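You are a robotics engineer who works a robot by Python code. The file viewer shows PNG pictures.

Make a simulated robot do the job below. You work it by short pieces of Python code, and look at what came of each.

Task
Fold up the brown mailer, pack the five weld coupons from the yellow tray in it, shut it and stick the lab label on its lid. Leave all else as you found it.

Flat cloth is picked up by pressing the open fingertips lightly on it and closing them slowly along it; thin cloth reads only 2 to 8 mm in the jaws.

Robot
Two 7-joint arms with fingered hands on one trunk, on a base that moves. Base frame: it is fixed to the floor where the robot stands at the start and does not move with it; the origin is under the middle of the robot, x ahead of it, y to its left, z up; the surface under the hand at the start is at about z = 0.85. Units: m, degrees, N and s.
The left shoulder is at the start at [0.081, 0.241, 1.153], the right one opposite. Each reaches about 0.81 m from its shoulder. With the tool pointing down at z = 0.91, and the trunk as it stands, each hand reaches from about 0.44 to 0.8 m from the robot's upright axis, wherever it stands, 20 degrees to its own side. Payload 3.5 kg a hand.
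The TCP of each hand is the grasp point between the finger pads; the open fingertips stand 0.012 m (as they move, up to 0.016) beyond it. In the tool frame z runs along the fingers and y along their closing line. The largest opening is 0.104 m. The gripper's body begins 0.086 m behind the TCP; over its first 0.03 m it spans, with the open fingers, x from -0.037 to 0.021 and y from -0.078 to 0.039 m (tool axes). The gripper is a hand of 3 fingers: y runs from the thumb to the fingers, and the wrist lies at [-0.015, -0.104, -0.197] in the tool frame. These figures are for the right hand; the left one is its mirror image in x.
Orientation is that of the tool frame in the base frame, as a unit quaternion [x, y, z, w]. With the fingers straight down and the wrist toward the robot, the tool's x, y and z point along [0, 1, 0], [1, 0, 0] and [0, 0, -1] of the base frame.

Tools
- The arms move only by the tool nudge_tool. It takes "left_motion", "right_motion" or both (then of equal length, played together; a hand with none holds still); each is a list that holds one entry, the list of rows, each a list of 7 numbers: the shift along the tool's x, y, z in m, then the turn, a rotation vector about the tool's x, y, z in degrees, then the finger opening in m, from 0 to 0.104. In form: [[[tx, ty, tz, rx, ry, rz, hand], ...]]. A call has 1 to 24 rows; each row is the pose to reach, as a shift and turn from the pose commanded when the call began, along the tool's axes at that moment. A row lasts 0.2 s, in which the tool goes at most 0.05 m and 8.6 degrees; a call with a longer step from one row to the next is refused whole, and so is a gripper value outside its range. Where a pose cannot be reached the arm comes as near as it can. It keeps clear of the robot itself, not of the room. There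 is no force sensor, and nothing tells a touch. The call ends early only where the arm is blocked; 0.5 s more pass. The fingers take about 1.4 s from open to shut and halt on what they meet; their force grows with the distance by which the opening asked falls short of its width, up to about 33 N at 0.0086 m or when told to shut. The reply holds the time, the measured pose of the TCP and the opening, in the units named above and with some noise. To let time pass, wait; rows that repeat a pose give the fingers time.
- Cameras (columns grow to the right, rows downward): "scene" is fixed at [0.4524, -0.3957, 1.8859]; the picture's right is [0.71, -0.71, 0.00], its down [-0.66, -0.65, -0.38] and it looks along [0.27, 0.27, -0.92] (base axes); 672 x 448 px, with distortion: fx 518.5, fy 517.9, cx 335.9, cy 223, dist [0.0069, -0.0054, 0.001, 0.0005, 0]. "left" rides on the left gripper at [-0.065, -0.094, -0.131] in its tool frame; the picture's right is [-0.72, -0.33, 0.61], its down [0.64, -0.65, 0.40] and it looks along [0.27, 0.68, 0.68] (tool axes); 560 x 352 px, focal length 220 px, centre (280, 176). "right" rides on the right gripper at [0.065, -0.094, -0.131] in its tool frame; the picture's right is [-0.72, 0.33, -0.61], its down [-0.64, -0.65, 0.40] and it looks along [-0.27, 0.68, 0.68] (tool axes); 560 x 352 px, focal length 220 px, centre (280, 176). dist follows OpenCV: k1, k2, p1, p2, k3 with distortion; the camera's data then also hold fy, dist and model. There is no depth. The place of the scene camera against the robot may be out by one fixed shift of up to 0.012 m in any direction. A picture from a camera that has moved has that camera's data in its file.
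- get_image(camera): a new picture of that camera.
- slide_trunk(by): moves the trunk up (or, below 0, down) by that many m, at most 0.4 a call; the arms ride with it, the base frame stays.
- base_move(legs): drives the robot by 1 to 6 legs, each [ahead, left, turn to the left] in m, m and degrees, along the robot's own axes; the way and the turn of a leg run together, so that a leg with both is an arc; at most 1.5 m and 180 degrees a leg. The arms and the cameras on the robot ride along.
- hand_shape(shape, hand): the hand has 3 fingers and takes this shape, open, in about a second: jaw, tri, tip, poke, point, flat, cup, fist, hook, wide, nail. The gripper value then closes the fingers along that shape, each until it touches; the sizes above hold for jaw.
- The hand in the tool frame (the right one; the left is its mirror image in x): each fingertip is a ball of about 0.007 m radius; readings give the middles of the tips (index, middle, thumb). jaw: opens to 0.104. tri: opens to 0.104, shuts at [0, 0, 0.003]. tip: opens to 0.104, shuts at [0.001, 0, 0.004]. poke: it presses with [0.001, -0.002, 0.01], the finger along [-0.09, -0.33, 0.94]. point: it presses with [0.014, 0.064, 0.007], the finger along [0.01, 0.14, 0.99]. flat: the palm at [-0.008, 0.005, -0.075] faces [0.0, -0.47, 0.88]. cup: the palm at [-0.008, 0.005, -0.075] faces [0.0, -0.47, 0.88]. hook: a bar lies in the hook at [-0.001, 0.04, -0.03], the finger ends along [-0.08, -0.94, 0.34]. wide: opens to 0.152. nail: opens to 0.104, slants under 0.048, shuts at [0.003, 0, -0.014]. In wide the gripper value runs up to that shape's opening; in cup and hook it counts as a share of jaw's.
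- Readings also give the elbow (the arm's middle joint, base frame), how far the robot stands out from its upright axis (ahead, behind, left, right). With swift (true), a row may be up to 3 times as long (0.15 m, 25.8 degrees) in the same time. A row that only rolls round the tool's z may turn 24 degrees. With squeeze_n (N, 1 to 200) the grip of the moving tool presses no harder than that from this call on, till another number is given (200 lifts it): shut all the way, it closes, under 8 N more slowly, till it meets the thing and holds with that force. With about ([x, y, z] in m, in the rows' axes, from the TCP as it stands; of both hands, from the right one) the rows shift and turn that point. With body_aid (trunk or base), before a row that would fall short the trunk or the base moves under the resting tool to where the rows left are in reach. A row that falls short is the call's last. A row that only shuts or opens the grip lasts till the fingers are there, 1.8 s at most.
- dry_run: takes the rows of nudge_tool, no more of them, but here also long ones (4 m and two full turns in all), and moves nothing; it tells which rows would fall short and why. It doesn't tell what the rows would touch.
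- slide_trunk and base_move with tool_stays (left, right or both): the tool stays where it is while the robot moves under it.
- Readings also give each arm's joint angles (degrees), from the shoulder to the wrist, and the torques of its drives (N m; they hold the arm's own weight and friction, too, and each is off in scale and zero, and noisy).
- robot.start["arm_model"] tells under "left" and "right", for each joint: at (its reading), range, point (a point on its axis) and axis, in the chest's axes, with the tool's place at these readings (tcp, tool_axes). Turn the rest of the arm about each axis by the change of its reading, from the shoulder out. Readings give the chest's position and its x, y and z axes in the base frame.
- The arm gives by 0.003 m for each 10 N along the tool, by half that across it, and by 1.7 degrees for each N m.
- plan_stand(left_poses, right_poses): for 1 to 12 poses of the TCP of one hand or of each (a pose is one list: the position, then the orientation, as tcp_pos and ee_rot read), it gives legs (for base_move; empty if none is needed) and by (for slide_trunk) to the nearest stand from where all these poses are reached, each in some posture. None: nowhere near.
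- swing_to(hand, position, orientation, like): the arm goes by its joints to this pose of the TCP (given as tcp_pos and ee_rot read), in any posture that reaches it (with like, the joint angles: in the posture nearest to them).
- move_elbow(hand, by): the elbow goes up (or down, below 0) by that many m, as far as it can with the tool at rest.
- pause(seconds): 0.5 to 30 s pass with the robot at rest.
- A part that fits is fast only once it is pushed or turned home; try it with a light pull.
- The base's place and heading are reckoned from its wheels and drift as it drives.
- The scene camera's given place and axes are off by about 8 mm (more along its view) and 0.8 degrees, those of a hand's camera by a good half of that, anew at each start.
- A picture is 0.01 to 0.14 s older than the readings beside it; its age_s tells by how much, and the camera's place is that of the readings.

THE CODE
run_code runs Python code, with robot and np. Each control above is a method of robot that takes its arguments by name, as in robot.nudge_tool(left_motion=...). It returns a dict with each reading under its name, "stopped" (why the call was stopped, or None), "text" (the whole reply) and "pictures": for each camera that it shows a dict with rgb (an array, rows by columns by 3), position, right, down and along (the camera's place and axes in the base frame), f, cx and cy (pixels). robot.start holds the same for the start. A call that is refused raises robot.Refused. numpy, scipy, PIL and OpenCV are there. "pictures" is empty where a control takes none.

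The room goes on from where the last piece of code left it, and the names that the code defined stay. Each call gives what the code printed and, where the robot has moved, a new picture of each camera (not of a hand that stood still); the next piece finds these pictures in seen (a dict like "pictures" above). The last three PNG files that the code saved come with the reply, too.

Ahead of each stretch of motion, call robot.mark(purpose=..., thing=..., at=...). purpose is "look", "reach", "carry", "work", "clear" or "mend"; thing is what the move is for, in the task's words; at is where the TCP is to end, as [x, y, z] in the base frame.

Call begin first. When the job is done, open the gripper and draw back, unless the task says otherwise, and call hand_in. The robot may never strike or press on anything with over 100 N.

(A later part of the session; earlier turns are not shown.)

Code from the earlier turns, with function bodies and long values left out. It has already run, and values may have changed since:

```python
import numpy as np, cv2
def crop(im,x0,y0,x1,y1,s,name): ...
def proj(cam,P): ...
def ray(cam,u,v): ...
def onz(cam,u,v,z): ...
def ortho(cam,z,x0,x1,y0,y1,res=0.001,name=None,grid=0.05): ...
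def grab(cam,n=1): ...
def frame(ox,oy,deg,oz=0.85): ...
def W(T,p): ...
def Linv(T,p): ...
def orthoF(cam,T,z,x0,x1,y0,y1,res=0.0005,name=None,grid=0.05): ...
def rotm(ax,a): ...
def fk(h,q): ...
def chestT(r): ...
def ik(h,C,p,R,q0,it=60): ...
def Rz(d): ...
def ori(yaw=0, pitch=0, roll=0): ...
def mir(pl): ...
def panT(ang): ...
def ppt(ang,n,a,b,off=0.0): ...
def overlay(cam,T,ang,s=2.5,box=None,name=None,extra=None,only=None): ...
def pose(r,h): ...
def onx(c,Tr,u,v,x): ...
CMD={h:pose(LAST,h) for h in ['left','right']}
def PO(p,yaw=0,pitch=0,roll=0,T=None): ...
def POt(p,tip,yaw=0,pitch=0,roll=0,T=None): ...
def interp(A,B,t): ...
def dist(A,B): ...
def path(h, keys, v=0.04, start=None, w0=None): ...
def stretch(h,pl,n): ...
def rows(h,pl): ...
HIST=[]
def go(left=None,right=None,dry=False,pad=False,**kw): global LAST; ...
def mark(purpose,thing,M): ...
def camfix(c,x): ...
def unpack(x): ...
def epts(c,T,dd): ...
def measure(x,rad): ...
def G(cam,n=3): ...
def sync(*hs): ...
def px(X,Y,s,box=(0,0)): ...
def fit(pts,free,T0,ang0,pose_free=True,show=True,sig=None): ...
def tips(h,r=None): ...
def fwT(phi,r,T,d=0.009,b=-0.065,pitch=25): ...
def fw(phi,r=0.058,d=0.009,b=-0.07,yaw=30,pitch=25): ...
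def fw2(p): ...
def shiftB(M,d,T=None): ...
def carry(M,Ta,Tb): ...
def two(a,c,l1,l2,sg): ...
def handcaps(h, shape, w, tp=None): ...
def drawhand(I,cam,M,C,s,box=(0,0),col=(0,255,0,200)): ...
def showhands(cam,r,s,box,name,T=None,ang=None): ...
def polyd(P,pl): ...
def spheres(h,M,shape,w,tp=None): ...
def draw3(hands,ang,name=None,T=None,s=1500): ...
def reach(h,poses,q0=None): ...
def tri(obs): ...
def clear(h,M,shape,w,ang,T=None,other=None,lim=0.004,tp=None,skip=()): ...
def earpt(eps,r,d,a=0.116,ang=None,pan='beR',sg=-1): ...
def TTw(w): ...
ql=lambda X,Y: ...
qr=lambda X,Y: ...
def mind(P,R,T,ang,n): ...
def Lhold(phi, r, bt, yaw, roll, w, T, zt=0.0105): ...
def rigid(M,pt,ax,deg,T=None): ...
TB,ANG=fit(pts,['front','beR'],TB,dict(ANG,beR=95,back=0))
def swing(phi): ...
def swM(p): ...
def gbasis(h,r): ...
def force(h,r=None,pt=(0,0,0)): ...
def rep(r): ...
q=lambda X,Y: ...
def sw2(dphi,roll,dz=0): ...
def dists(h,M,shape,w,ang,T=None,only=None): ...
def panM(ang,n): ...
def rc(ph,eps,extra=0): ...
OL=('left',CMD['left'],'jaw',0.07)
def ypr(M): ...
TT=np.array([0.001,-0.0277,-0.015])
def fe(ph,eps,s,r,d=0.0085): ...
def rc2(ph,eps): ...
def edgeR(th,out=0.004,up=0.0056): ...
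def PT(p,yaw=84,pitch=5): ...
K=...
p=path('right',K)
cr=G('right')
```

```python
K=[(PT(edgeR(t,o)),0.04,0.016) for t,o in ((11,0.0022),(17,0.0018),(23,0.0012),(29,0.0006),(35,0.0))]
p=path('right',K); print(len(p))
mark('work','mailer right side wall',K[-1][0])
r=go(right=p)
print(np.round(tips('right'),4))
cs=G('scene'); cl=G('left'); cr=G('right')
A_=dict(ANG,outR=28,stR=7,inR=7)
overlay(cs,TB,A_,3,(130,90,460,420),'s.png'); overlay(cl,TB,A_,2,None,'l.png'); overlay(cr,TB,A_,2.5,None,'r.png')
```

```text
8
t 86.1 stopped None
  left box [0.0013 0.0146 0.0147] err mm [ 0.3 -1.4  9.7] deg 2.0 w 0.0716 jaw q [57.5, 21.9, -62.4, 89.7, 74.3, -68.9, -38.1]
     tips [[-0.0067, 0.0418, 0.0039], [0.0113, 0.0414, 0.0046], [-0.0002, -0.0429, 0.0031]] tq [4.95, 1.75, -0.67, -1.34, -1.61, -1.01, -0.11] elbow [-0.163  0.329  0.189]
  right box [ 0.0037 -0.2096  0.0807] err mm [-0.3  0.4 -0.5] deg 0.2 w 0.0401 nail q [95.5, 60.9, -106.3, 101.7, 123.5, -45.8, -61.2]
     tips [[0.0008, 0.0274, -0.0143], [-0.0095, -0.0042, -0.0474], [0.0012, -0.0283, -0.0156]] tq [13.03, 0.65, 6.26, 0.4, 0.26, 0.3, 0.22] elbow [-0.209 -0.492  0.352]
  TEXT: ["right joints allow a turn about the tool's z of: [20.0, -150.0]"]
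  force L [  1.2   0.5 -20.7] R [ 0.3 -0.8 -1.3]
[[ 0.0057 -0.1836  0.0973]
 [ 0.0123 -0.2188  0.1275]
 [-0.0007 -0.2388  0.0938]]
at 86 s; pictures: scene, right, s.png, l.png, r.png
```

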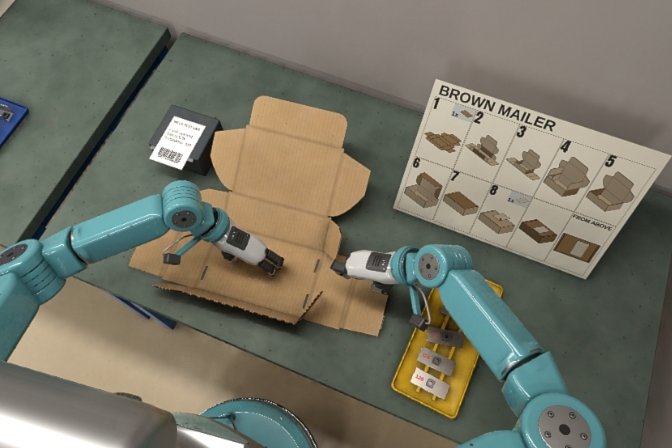

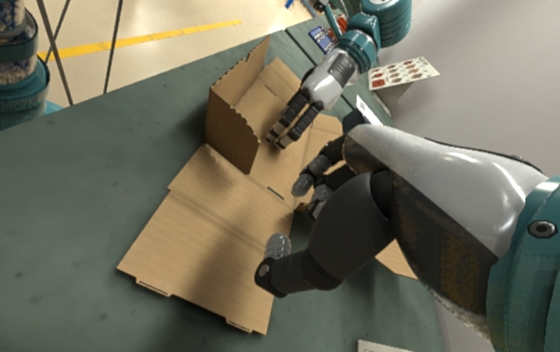

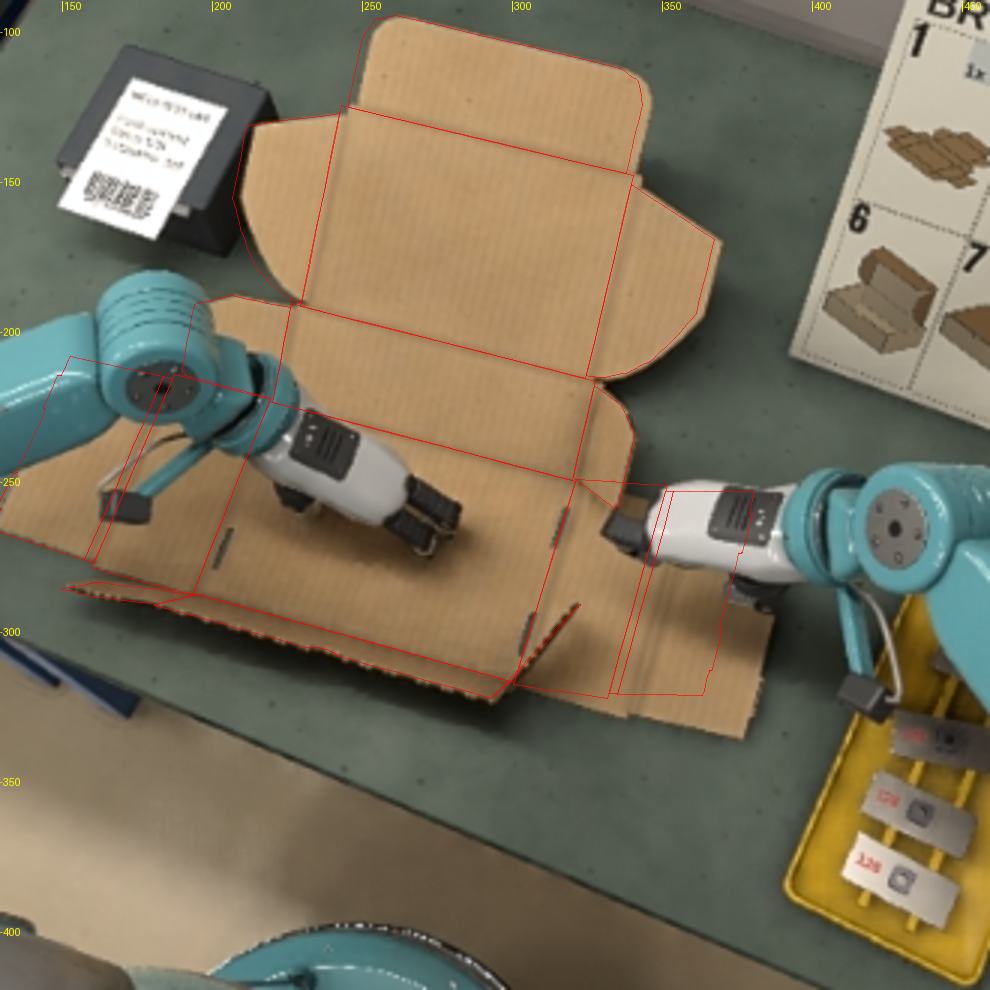

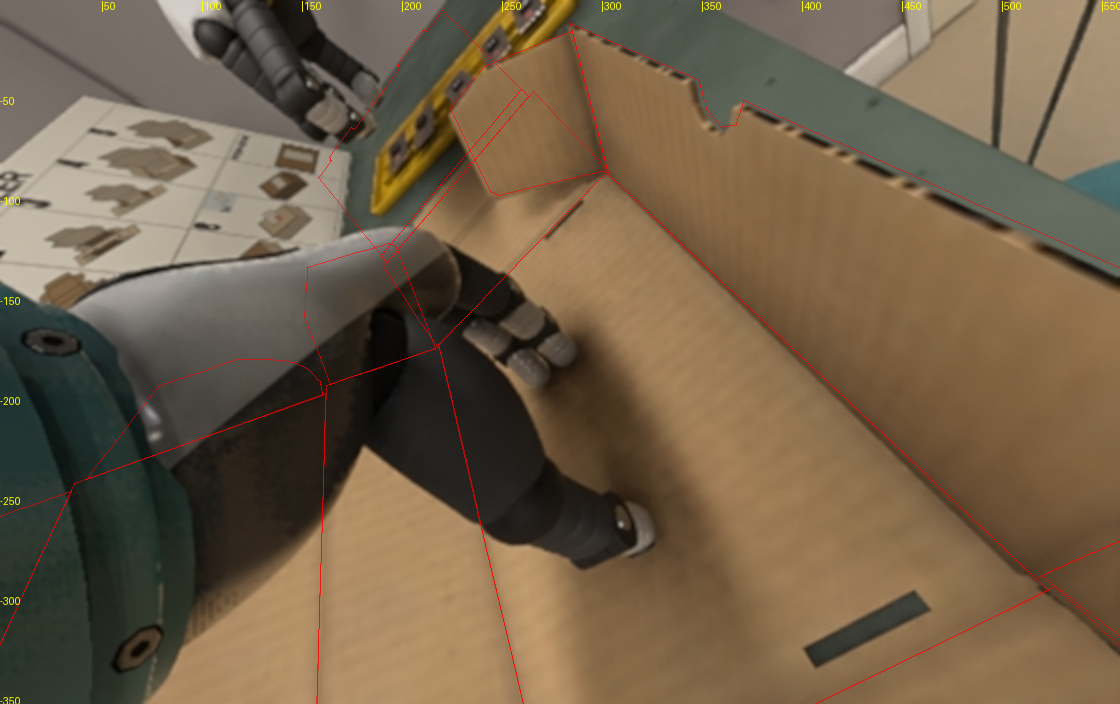

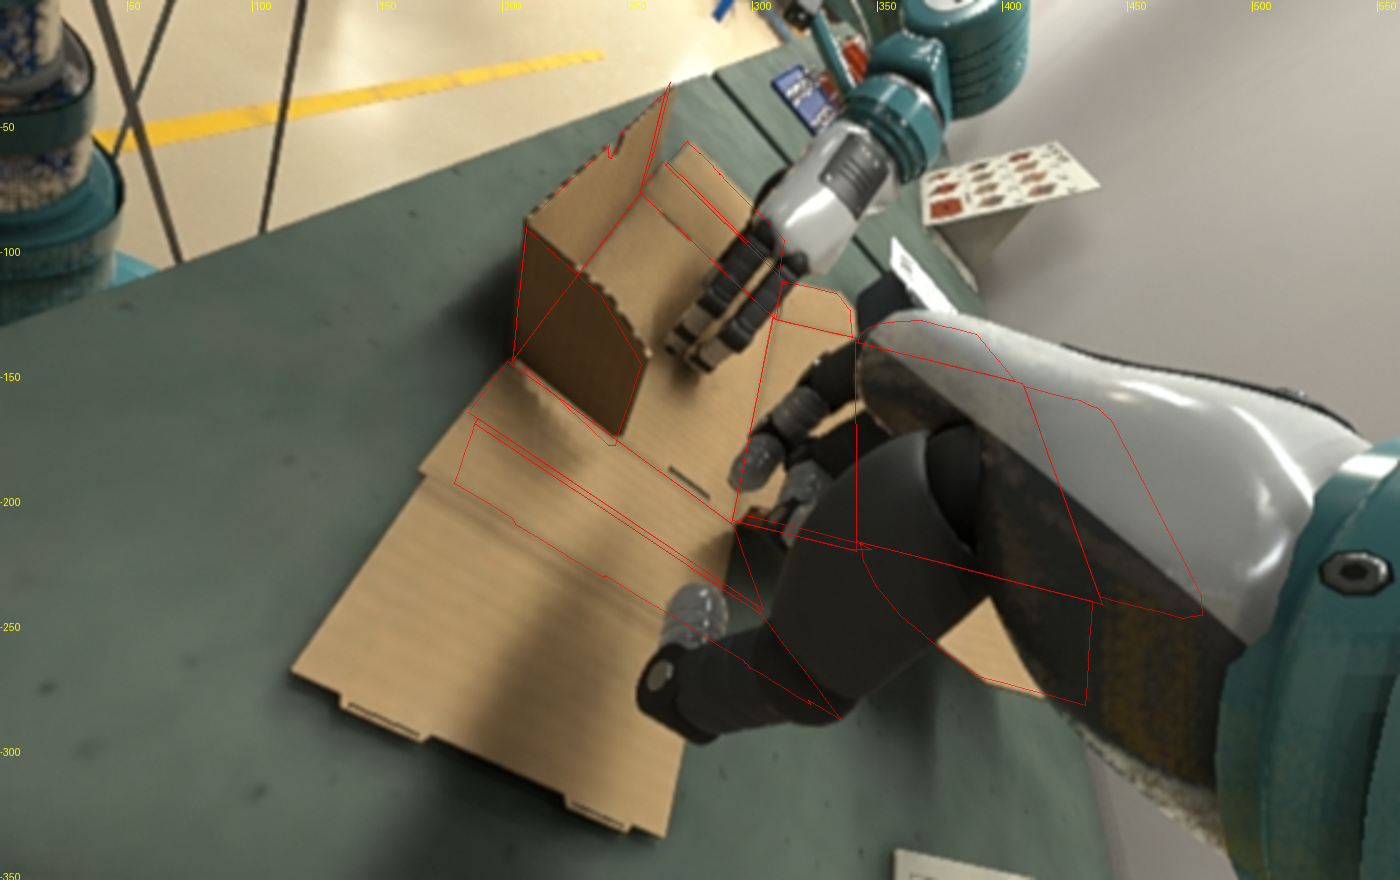

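```python
Rp=ori(84,5,0); NT=TT+Rp.T@np.array([0,0.0078,-0.006]); print(NT)
def kink(k,b=0,sh=0.55): return dict(ANG,outR=b,stR=sh*k,inR=(1-sh)*k)
def nailpose(k,ov,pitch,a=0.005):
    p=ppt(kink(k),'inR',a,-(0.266-ov),0); return POt(p,NT,84,pitch,0)
KS=[(4,5),(12,5),(22,3),(33,-2),(44,-8),(55,-14),(66,-20),(76,-25),(84,-28)]
Ms=[nailpose(k,0.0055,pt) for k,pt in KS]
for (k,pt),M in zip(KS,Ms): print(k,pt,np.round(Linv(TB,W(M,TT)),4),clear('right',M,'nail',0.04,kink(k),other=OL,lim=0.008,skip=('table',)))
print(reach('right',Ms))
draw3([('left',CMD['left'],'jaw',0.07),('right',Ms[-1],'nail',0.04)],kink(84),'d.png')
```

```text
[ 0.00181532 -0.02049518 -0.00834674]
4 5 [ 0.005  -0.2681  0.0121] thumb1|inR:-3 index1|inR:4
12 5 [ 0.005  -0.2668  0.0217] thumb1|inR:-4
22 3 [ 0.005  -0.2632  0.0335] thumb1|inR:-5
33 -2 [ 0.0051 -0.2566  0.046 ] thumb1|inR:-5
44 -8 [ 0.0052 -0.2478  0.0572] thumb1|inR:-5
55 -14 [ 0.0052 -0.2371  0.0666] thumb1|inR:-5
66 -20 [ 0.0053 -0.2248  0.0739] thumb1|inR:-5
76 -25 [ 0.0054 -0.2128  0.0785] thumb1|inR:-5
84 -28 [ 0.0055 -0.203   0.0807] thumb1|inR:-5
[46, 51, 50, 47, 45, 44, 41, 38, 37]
at 86 s; pictures: d.png
```

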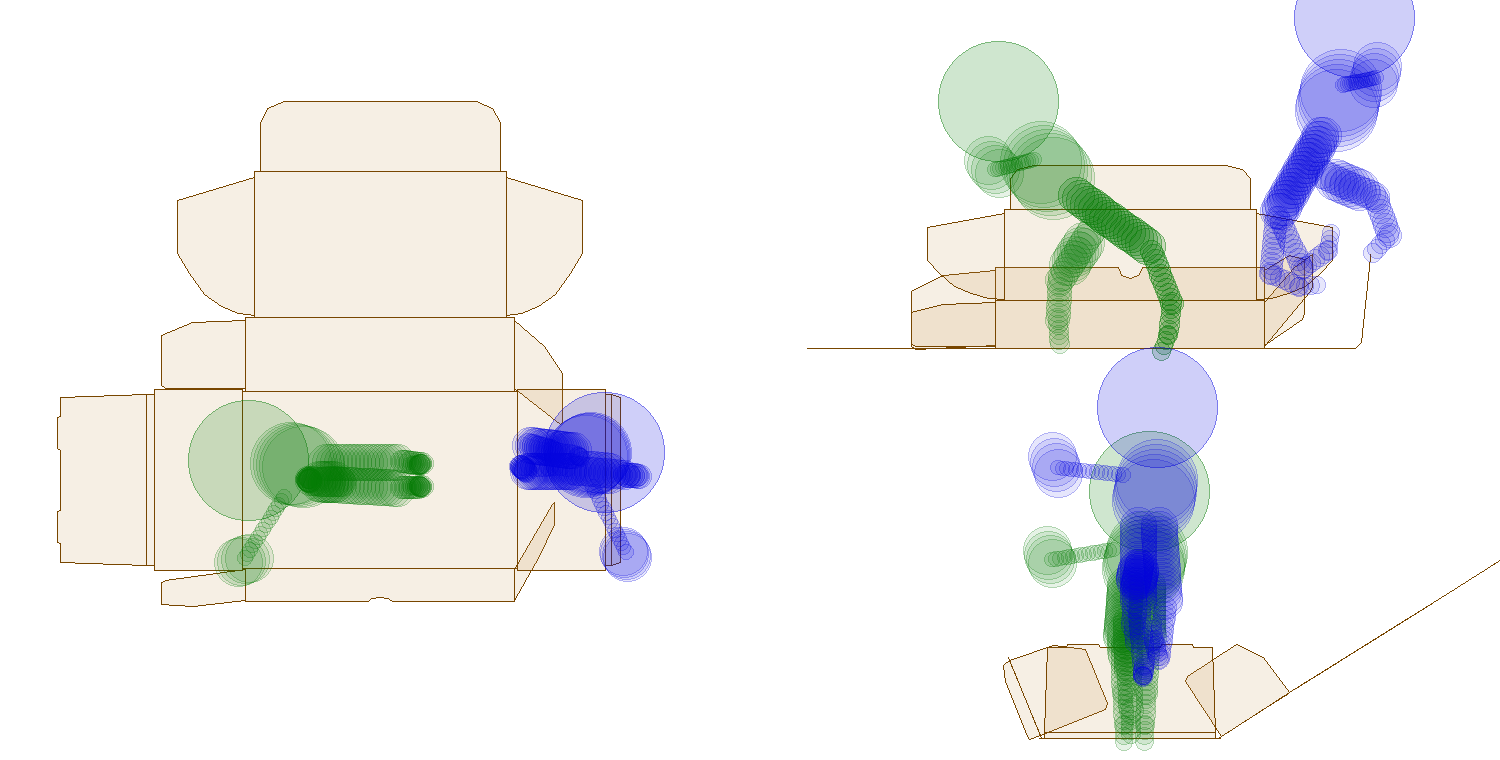

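```python
KS=[(4,5),(12,4),(22,0),(33,-6),(44,-13),(55,-20)]
Ms=[nailpose(k,0.0055,pt) for k,pt in KS]
K=[(PT([0.005,-0.277,0.035]),0.04,0.035),(PT([0.005,-0.279,0.012]),0.04,0.025),(PT([0.005,-0.277,0.0064]),0.04,0.006),(PT([0.005,-0.2685,0.0064]),0.04,0.005),(PT([0.005,-0.2683,0.0074]),0.04,0.005)]+[(M,0.04,0.0075) for M in Ms]
p=path('right',K); print(len(p))
mark('mend','mailer right side wall',K[-1][0])
r=go(right=p)
print(np.round(tips('right'),4))
cs=G('scene'); cl=G('left'); cr=G('right')
A_=kink(55)
overlay(cs,TB,A_,5,(280,200,440,380),'s.png'); overlay(cl,TB,A_,5,(120,0,340,170),'l.png'); overlay(cr,TB,A_,4,(130,70,400,310),'r.png')
```

```text
19
t 90.4 stopped None
  left box [0.0015 0.0149 0.0146] err mm [ 0.5 -1.1  9.6] deg 1.9 w 0.0697 jaw q [57.5, 22.0, -62.5, 89.9, 74.1, -68.9, -38.0]
     tips [[-0.0067, 0.0418, 0.0039], [0.0113, 0.0414, 0.0046], [-0.0002, -0.0429, 0.0031]] tq [4.59, 1.2, -0.51, -1.43, -1.51, -0.75, -0.15] elbow [-0.163  0.329  0.189]
  right box [ 0.0095 -0.2183  0.044 ] err mm [ 1.  -2.8  0.4] deg 0.3 w 0.04 nail q [105.4, 45.0, -120.7, 100.0, 102.8, -50.6, -35.7]
     tips [[0.0008, 0.0274, -0.0143], [-0.0095, -0.0042, -0.0474], [0.0035, -0.0281, -0.0164]] tq [13.38, -1.81, 5.65, 1.36, 0.54, 1.03, 0.41] elbow [-0.149 -0.437  0.382]
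  TEXT: ["right joints allow a turn about the tool's z of: [180.0, -150.0]"]
  force L [  1.8  -0.9 -21.3] R [-0.2  4.9 -5.9]
[[ 0.0118 -0.1877  0.0479]
 [ 0.0201 -0.2069  0.0899]
 [ 0.0039 -0.2386  0.0691]]
at 90 s; pictures: scene, right, s.png, l.png, r.png
```

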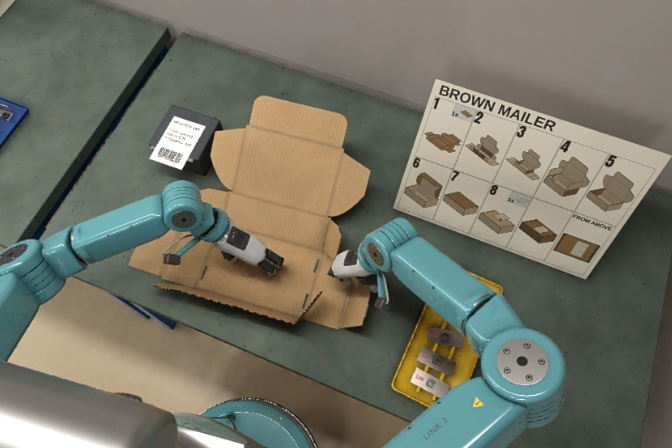

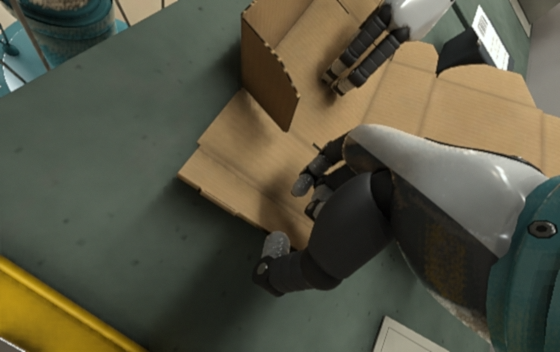

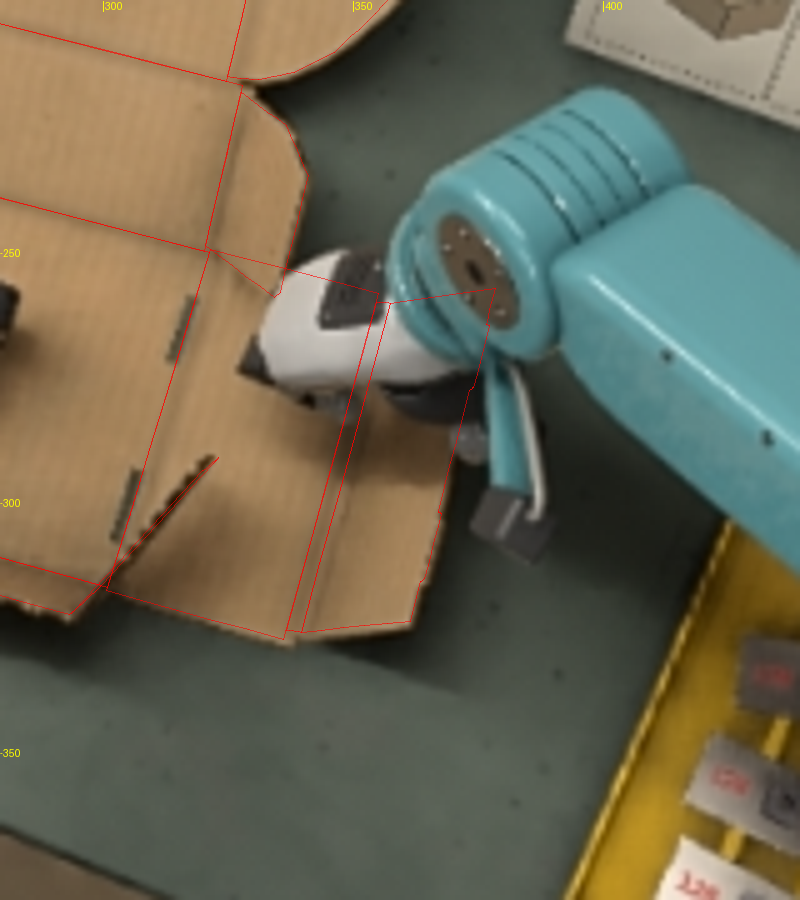

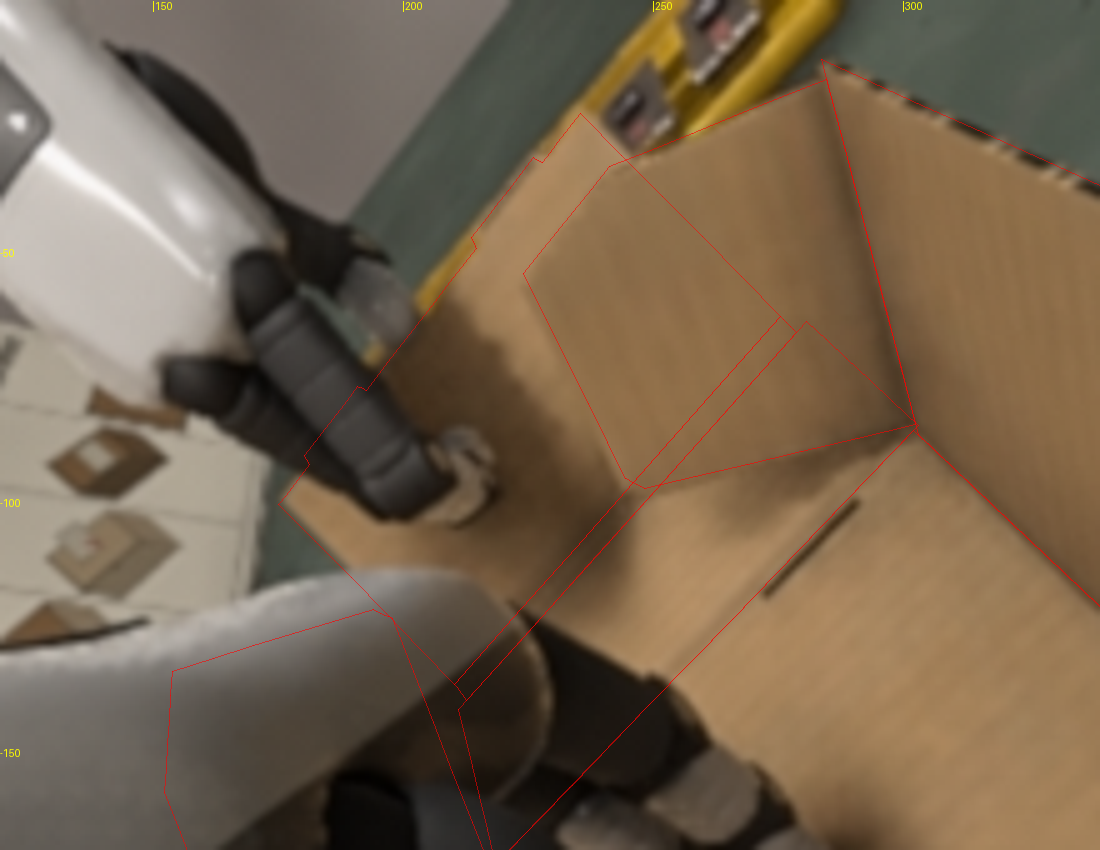

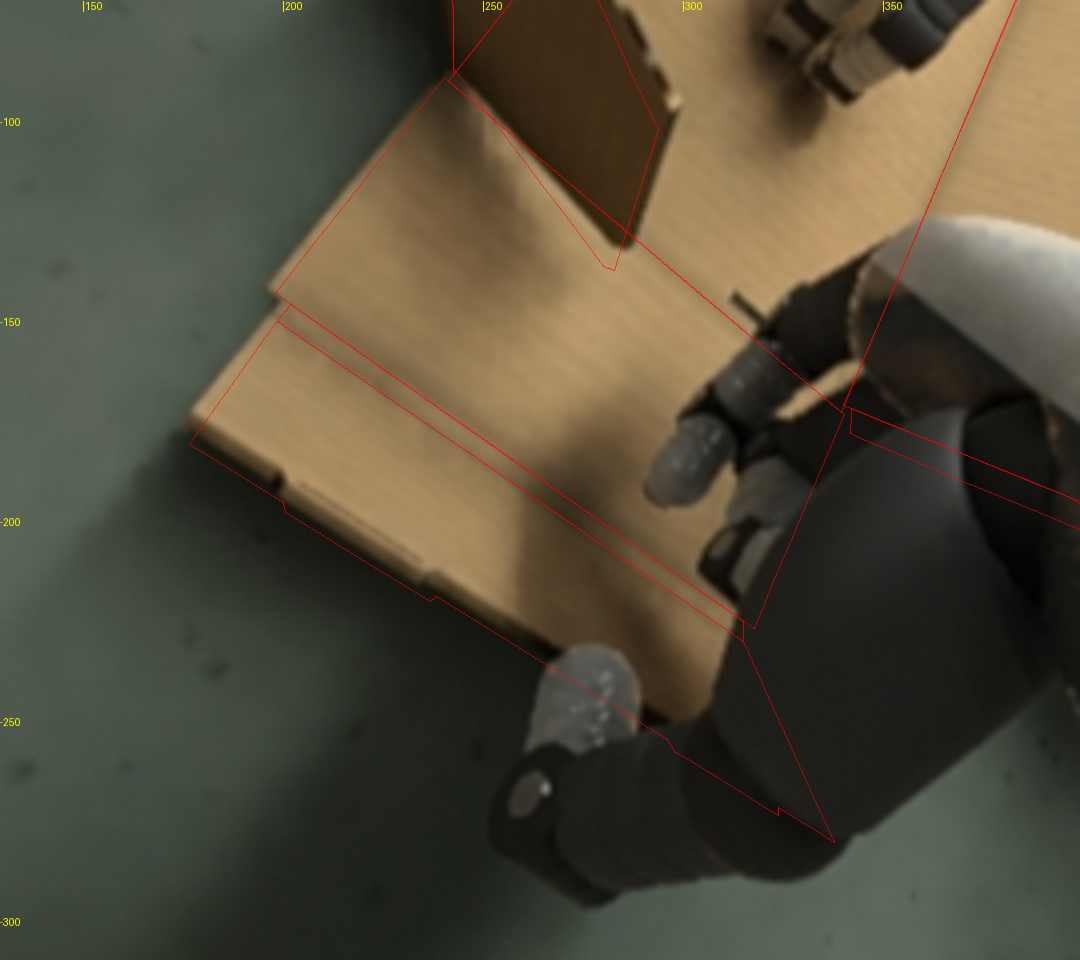

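```python
KS=[(66,-27),(76,-33),(86,-39),(96,-45)]
Ms=[nailpose(k,0.006,pt) for k,pt in KS]
for (k,pt),M in zip(KS,Ms): print(k,pt,np.round(Linv(TB,W(M,TT)),4),clear('right',M,'nail',0.04,kink(k),other=OL,lim=0.008,skip=('table',)))
print(reach('right',Ms))
```

```text
66 -27 [ 0.0055 -0.2235  0.074 ] thumb1|inR:-6
76 -33 [ 0.0056 -0.2114  0.0785] thumb1|inR:-6
86 -39 [ 0.0057 -0.1988  0.0809] thumb1|inR:-6
96 -45 [ 0.0058 -0.1859  0.0813] thumb1|inR:-5
[44, 39, 34, 30]
at 90 s; pictures: none, as the robot has not moved
```

```python
K=[(M,0.04,0.0085) for M in Ms]
K+=[(POt([0.005,-0.2,0.094],TT,84,-38,0),0.04,0.02),(POt([0.005,-0.25,0.085],TT,84,-16,0),0.04,0.03),(POt([0.005,-0.274,0.055],TT,84,2,0),0.04,0.03)]
p=path('right',K); print(len(p))
mark('work','mailer right side wall',K[-1][0])
r=go(right=p)
print(np.round(tips('right'),4))
cs=G('scene'); cl=G('left'); cr=G('right')
A_=kink(40)
overlay(cs,TB,A_,5,(280,200,440,380),'s.png'); overlay(cl,TB,A_,5,(120,0,340,170),'l.png'); overlay(cr,TB,A_,4,(130,70,400,310),'r.png')
```

```text
15
t 94.5 stopped None
  left box [0.0016 0.0151 0.0146] err mm [ 0.6 -0.9  9.6] deg 2.0 w 0.07 jaw q [57.5, 22.0, -62.4, 90.0, 74.1, -68.9, -37.9]
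     tips [[-0.0067, 0.0418, 0.0039], [0.0113, 0.0414, 0.0046], [-0.0002, -0.0429, 0.0031]] tq [4.9, 1.52, -0.47, -1.43, -1.52, -0.9, -0.07] elbow [-0.163  0.329  0.19 ]
  right box [ 0.0098 -0.245   0.0412] err mm [0.9 1.1 0.2] deg 0.2 w 0.04 nail q [92.8, 60.8, -108.9, 95.7, 125.1, -46.3, -69.1]
     tips [[0.0008, 0.0274, -0.0143], [-0.0095, -0.0042, -0.0474], [0.0008, -0.0285, -0.0153]] tq [13.49, 0.11, 5.91, 1.18, 0.11, 0.29, 0.36] elbow [-0.205 -0.491  0.341]
  TEXT: ["right joints allow a turn about the tool's z of: [20.0, -140.0]"]
  force L [  1.3  -0.  -20.5] R [ 0.1  0.7 -2.1]
[[ 0.0118 -0.2182  0.0565]
 [ 0.0188 -0.2519  0.0884]
 [ 0.0061 -0.2738  0.0554]]
at 95 s; pictures: scene, right, s.png, l.png, r.png
```

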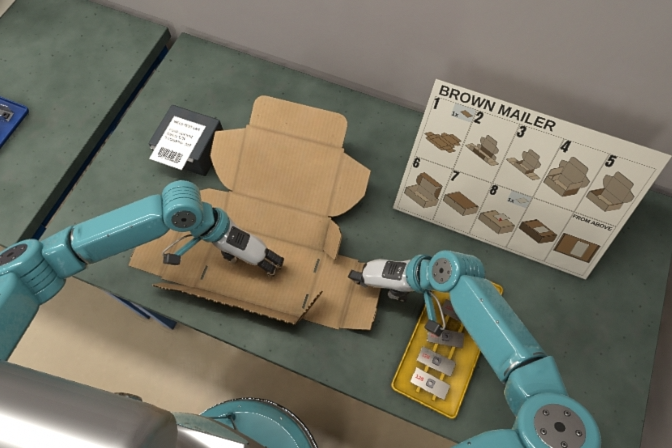

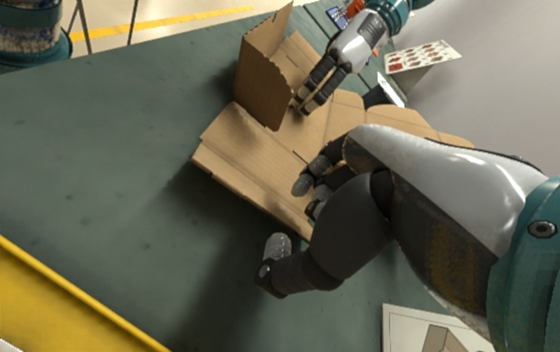

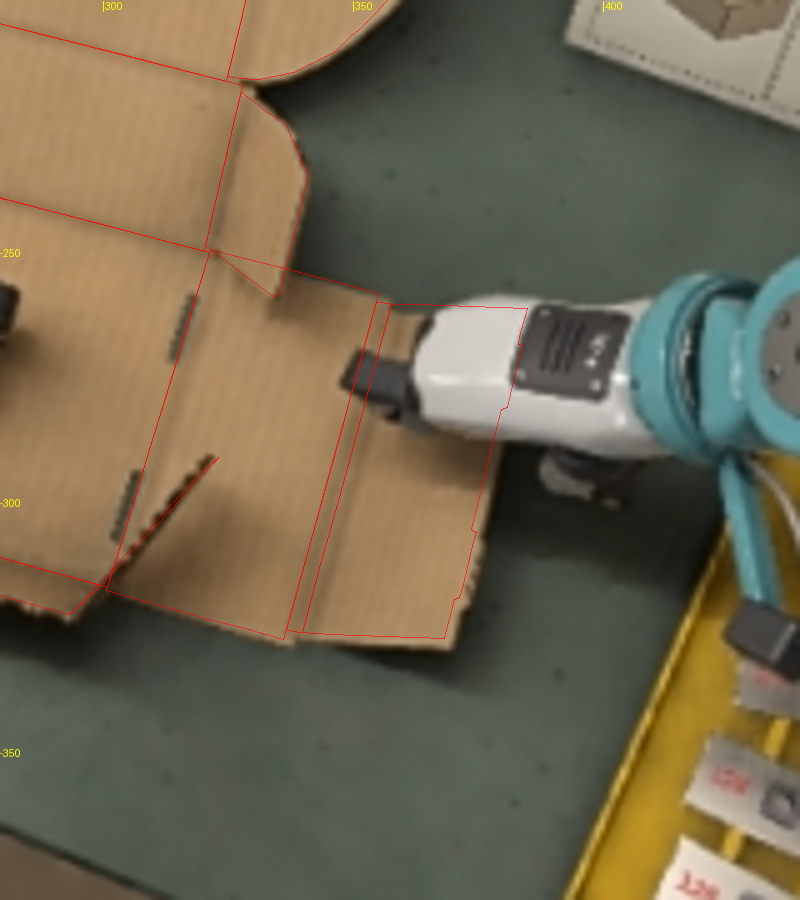

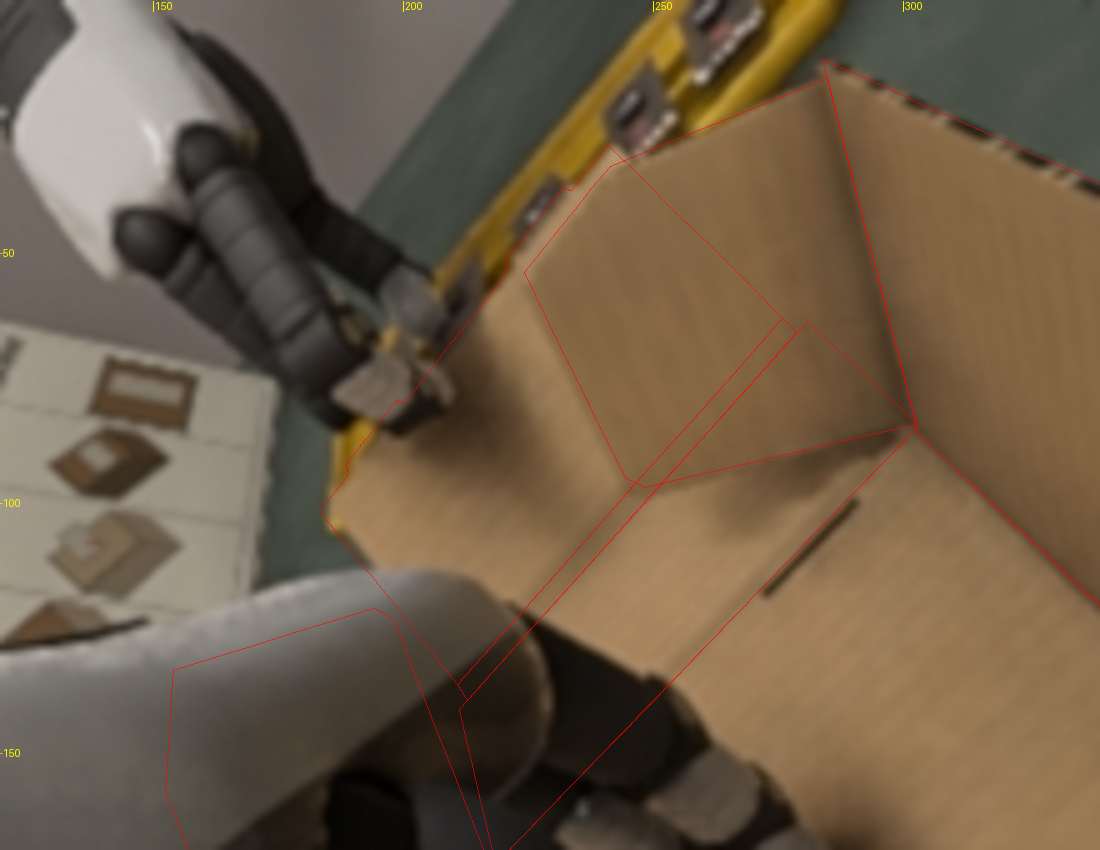

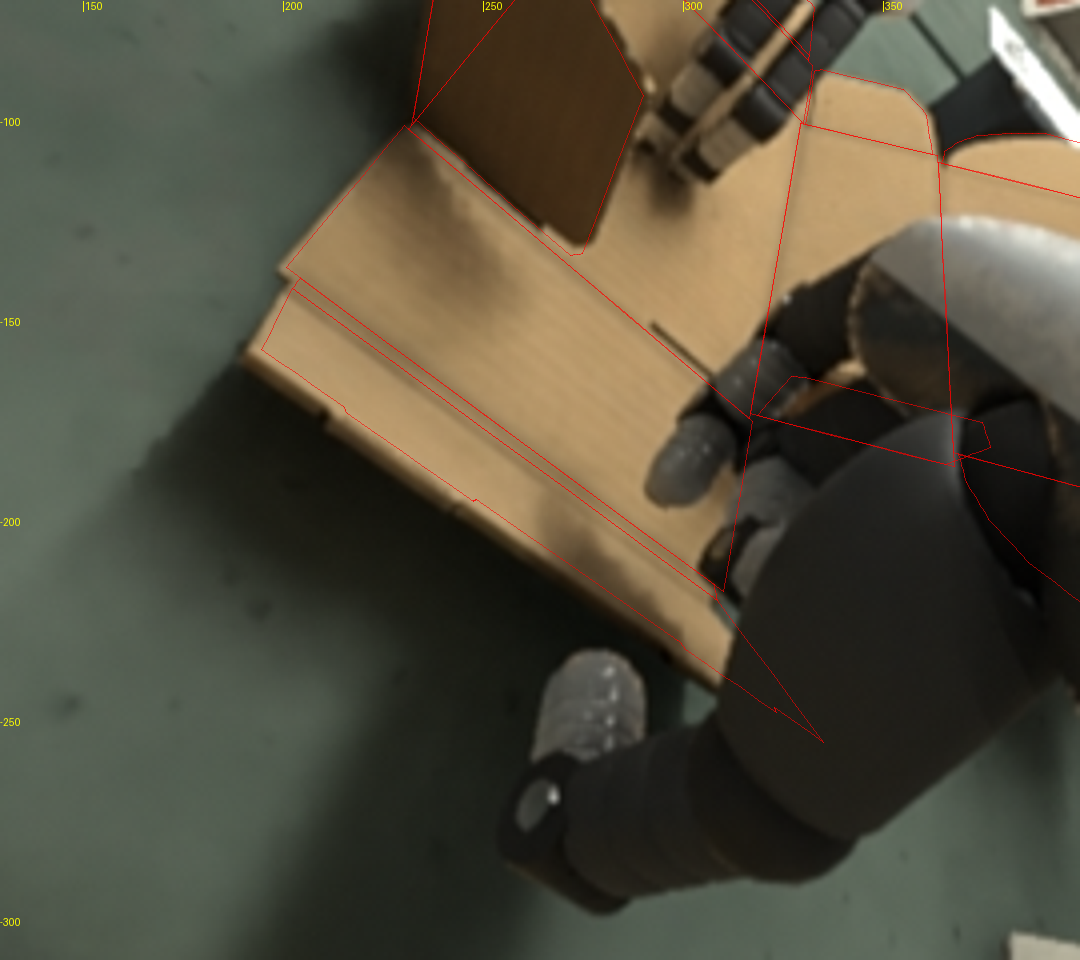

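```python
ANG.update(outR=0,stR=21,inR=17)
TPn=np.array([0.002,0,-0.014])
def TTn(w): return np.array([0.001,-(w/2+0.0077),-0.015])
def under(k,w,pitch,r=0.248,d=0.009): return POt(ppt(kink(k),'inR',0.005,-r,-d),TTn(w),86,pitch,0)
def pinchR(b,k,pitch,yaw=88): return POt(ppt(kink(k,b),'inR',0.005,-0.248,0),TPn,yaw,pitch,0)
K=[(POt([0.005,-0.268,0.032],TT,85,10,0),0.04,0.025),(under(38,0.04,12,d=0.011),0.04,0.025),(under(55,0.03,12),0.03,0.012),(under(68,0.016,12),0.016,0.006),(pinchR(0,75,10),0.0,0.004)]
K2=[(pinchR(b,k,pt),0.0,0.016) for b,k,pt in ((15,66,7),(30,58,2),(45,50,-4),(60,43,-10),(78,35,-17),(96,28,-24))]
st=[(0,38),(0,38),(0,55),(0,68),(0,75),(15,66),(30,58),(45,50),(60,43),(78,35),(96,28)]
for (M,w,_),(b,k) in zip(K+K2,st): print(b,k,np.round(Linv(TB,M[:3,3]),3),clear('right',M,'nail',w,dict(kink(k,b),feR=max(62,b+8) if b>40 else 62,beR=max(55,b+5) if b>40 else 55),other=OL,lim=0.008))
print(reach('right',[k[0] for k in K+K2]))
```

```text
0 38 [ 0.009 -0.238  0.022] middle2|inR:6 middle1|inR:7
0 38 [ 0.008 -0.213  0.019] thumb1|inR:2 thumb2|inR:6
0 55 [ 0.008 -0.207  0.033] thumb1|inR:-0
0 68 [ 0.007 -0.203  0.04 ] thumb1|inR:-1 middle1|inR:4 middle2|inR:6
0 75 [ 0.007 -0.205  0.043] index1|inR:-2 thumb1|inR:-2 middle2|inR:-1 middle1|inR:-0
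15 66 [ 0.007 -0.197  0.064] index1|inR:-2 middle2|inR:-2 thumb1|inR:-2 middle1|inR:-1
30 58 [ 0.007 -0.183  0.083] middle2|inR:-3 index1|inR:-2 thumb1|inR:-2 middle1|inR:-2
45 50 [ 0.007 -0.165  0.099] middle2|inR:-3 middle1|inR:-2 index1|inR:-2 thumb1|inR:-2
60 43 [ 0.007 -0.143  0.11 ] middle2|inR:-3 middle1|inR:-3 index1|inR:-2 thumb1|inR:-2
78 35 [ 0.007 -0.112  0.115] middle2|inR:-4 middle1|inR:-3 index1|inR:-2 thumb1|inR:-2
96 28 [ 0.007 -0.08   0.112] middle2|inR:-5 middle1|inR:-4 index1|inR:-2 thumb1|inR:-2
[40, 46, 51, 50, 50, 46, 43, 41, 39, 37, 36]
at 95 s; pictures: none, as the robot has not moved
```

```python
def pinchR(b,k,pitch,yaw=88): return POt(ppt(kink(k,b),'inR',0.005,-0.254,0),TPn,yaw,pitch,0)
K=[(POt([0.005,-0.27,0.036],TT,85,6,0),0.04,0.025),(under(38,0.04,8,r=0.252,d=0.011),0.04,0.025),(under(52,0.03,8,r=0.253),0.03,0.012),(under(64,0.014,7,r=0.254),0.014,0.006),(pinchR(0,70,6),0.0,0.004),(pinchR(0,70,6),0.0,0.004)]
st2=((15,62,1),(30,55,-6),(45,47,-13),(60,39,-19),(78,30,-26),(96,22,-32))
K2=[(pinchR(b,k,pt),0.0,0.016) for b,k,pt in st2]
st=[(0,38),(0,38),(0,52),(0,64),(0,70),(0,70)]+[s[:2] for s in st2]
for (M,w,_),(b,k) in zip(K+K2,st): print(b,k,np.round(Linv(TB,M[:3,3]),3),clear('right',M,'nail',w,dict(kink(k,b),feR=max(62,b+8) if b>40 else 62,beR=max(55,b+5) if b>40 else 55),other=OL,lim=0.006))
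print(reach('right',[k[0] for k in K+K2]))
p=path('right',K); print(len(p))
mark('reach','mailer right side wall',K[-1][0])
r=go(right=p,squeeze_n=25)
print(np.round(tips('right'),4))
cs=G('scene'); cl=G('left'); cr=G('right')
A_=kink(70)
overlay(cl,TB,A_,5,(120,0,340,170),'l.png'); overlay(cr,TB,A_,4,(130,70,400,310),'r.png')
```

```text
0 38 [ 0.009 -0.241  0.024] 
0 38 [ 0.008 -0.217  0.019] thumb1|inR:2
0 52 [ 0.008 -0.213  0.033] thumb1|inR:-0
0 64 [ 0.007 -0.211  0.041] thumb1|inR:-1
0 70 [ 0.007 -0.212  0.047] thumb1|inR:-2 index1|inR:-2 middle2|inR:4 middle1|inR:5
0 70 [ 0.007 -0.212  0.047] thumb1|inR:-2 index1|inR:-2 middle2|inR:4 middle1|inR:5
15 62 [ 0.007 -0.203  0.069] index1|inR:-2 thumb1|inR:-2 middle2|inR:4 middle1|inR:4
30 55 [ 0.007 -0.188  0.089] index1|inR:-2 thumb1|inR:-2 middle2|inR:3 middle1|inR:4
45 47 [ 0.007 -0.17   0.105] index1|inR:-2 thumb1|inR:-2 middle2|inR:3 middle1|inR:4
60 39 [ 0.007 -0.148  0.117] index1|inR:-2 thumb1|inR:-2 middle2|inR:3 middle1|inR:4
78 30 [ 0.007 -0.117  0.124] index1|inR:-2 thumb1|inR:-2 middle2|inR:3 middle1|inR:4
96 22 [ 0.007 -0.084  0.121] index1|inR:-2 thumb1|inR:-2 middle2|inR:2 middle1|inR:3
[44, 49, 49, 48, 48, 48, 45, 42, 38, 36, 34, 33]
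9
t 96.8 stopped None
  left box [0.0018 0.0148 0.0146] err mm [ 0.8 -1.2  9.6] deg 2.0 w 0.07 jaw q [57.7, 22.1, -62.4, 90.2, 74.1, -69.1, -37.6]
     tips [[-0.0067, 0.0418, 0.0039], [0.0113, 0.0414, 0.0046], [-0.0002, -0.0429, 0.0031]] tq [4.69, 1.32, -0.64, -1.59, -1.41, -1.08, -0.07] elbow [-0.162  0.33   0.19 ]
  right box [ 0.0067 -0.2106  0.0453] err mm [-0.3  1.7 -1.9] deg 0.1 w 0.0051 nail q [91.7, 58.0, -107.6, 96.0, 128.9, -45.6, -72.5]
     tips [[0.0054, 0.0051, -0.0172], [-0.0087, -0.0022, -0.0557], [0.0029, -0.0108, -0.0161]] tq [13.74, 0.8, 6.49, 0.21, 0.17, 0.41, 0.29] elbow [-0.195 -0.484  0.333]
  TEXT: ["right joints allow a turn about the tool's z of: [30.0, -140.0]"]
  force L [  0.6   0.3 -20.6] R [ 1.  -0.6 -1.1]
[[ 0.0014 -0.2071  0.0629]
 [ 0.0151 -0.2188  0.1005]
 [ 0.0034 -0.2228  0.0602]]
at 97 s; pictures: scene, right, l.png, r.png
```

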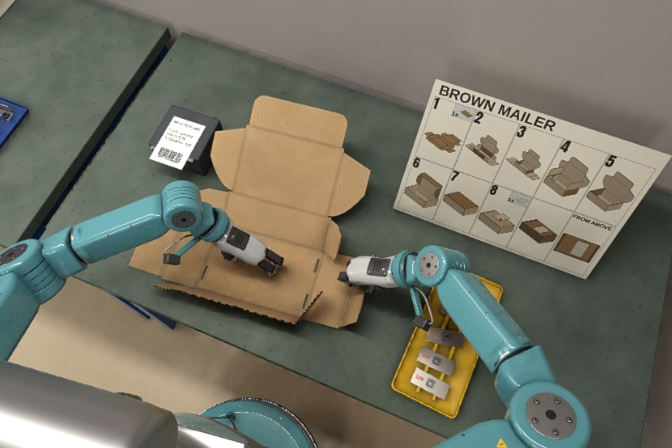

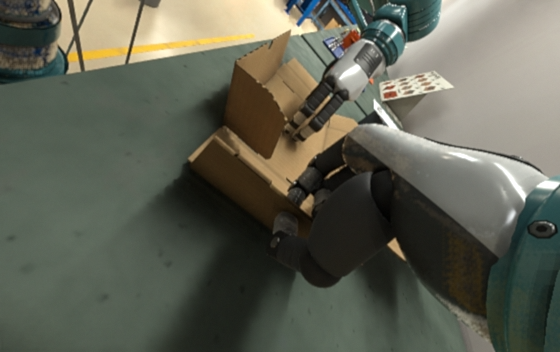

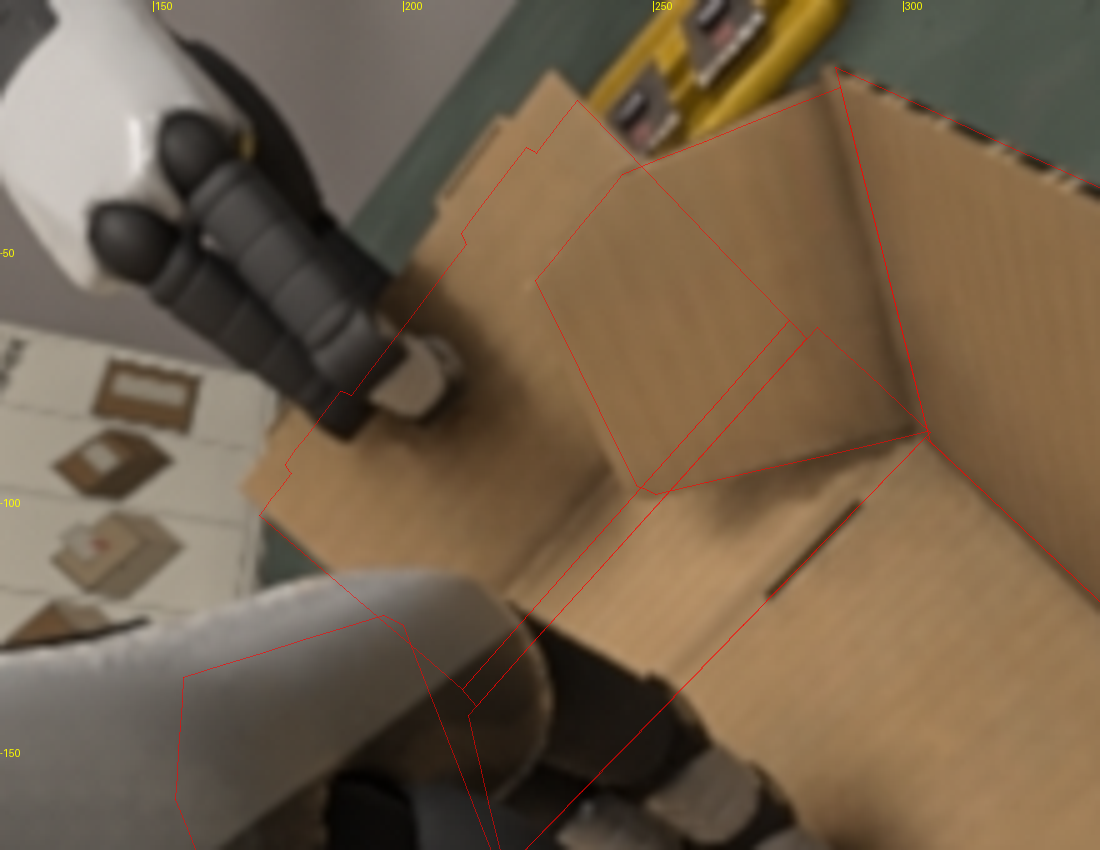

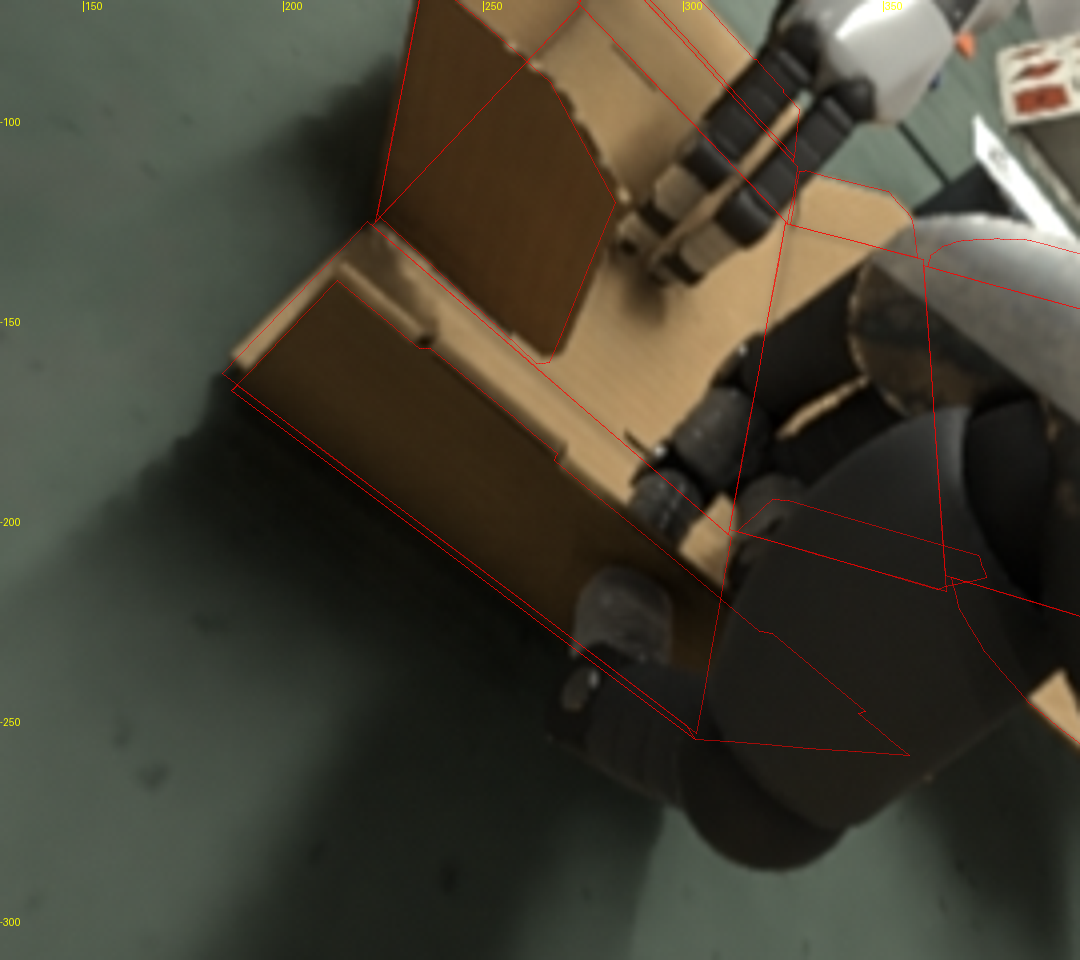

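```python
def pinchR(b,k,pitch,yaw=88): return POt(ppt(kink(k,b),'inR',0.005,-0.247,0),[0.003,-0.001,-0.0155],yaw,pitch,0)
st2=((16,58,1),(30,53,-5),(45,46,-11),(60,39,-17),(78,31,-23),(96,24,-28))
K2=[(pinchR(b,k,pt),0.0,0.018) for b,k,pt in st2]
p=path('right',K2); print(len(p))
mark('work','mailer right side wall',K2[-1][0])
r=go(right=p)
print(np.round(tips('right'),4))
cs=G('scene'); cl=G('left'); cr=G('right')
A_=dict(kink(24,96),feR=100,beR=96)
overlay(cs,TB,A_,4,(180,170,420,380),'s.png');overlay(cl,TB,A_,2,None,'l.png'); overlay(cr,TB,A_,2,None,'r.png')
```

```text
11
t 99.8 stopped None
  left box [0.0029 0.0141 0.0146] err mm [ 1.9 -1.9  9.6] deg 2.2 w 0.0696 jaw q [57.5, 22.0, -62.4, 90.0, 74.0, -68.7, -37.8]
     tips [[-0.0067, 0.0418, 0.0039], [0.0113, 0.0414, 0.0046], [-0.0002, -0.0429, 0.0031]] tq [4.93, 1.95, -1.35, -1.09, -1.3, -1.83, -0.05] elbow [-0.164  0.328  0.189]
  right box [ 0.0062 -0.0851  0.1111] err mm [-1.6 -0.  -0.8] deg 0.2 w 0.003 nail q [114.4, 19.1, -119.0, 93.7, 110.0, -58.7, -21.1]
     tips [[0.0037, 0.0066, -0.0147], [-0.0094, -0.0021, -0.0586], [0.0032, -0.0088, -0.0161]] tq [16.64, -0.43, 5.52, -1.05, 0.05, 0.8, 0.16] elbow [-0.098 -0.313  0.436]
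  TEXT: ["right joints allow a turn about the tool's z of: [120.0, -90.0]"]
  force L [ -2.    3.2 -19.5] R [ 1.   2.1 -3.4]
[[ 0.003  -0.0722  0.1209]
 [ 0.0166 -0.0596  0.1637]
 [ 0.003  -0.0851  0.1294]]
at 100 s; pictures: scene, right, s.png, l.png, r.png
```

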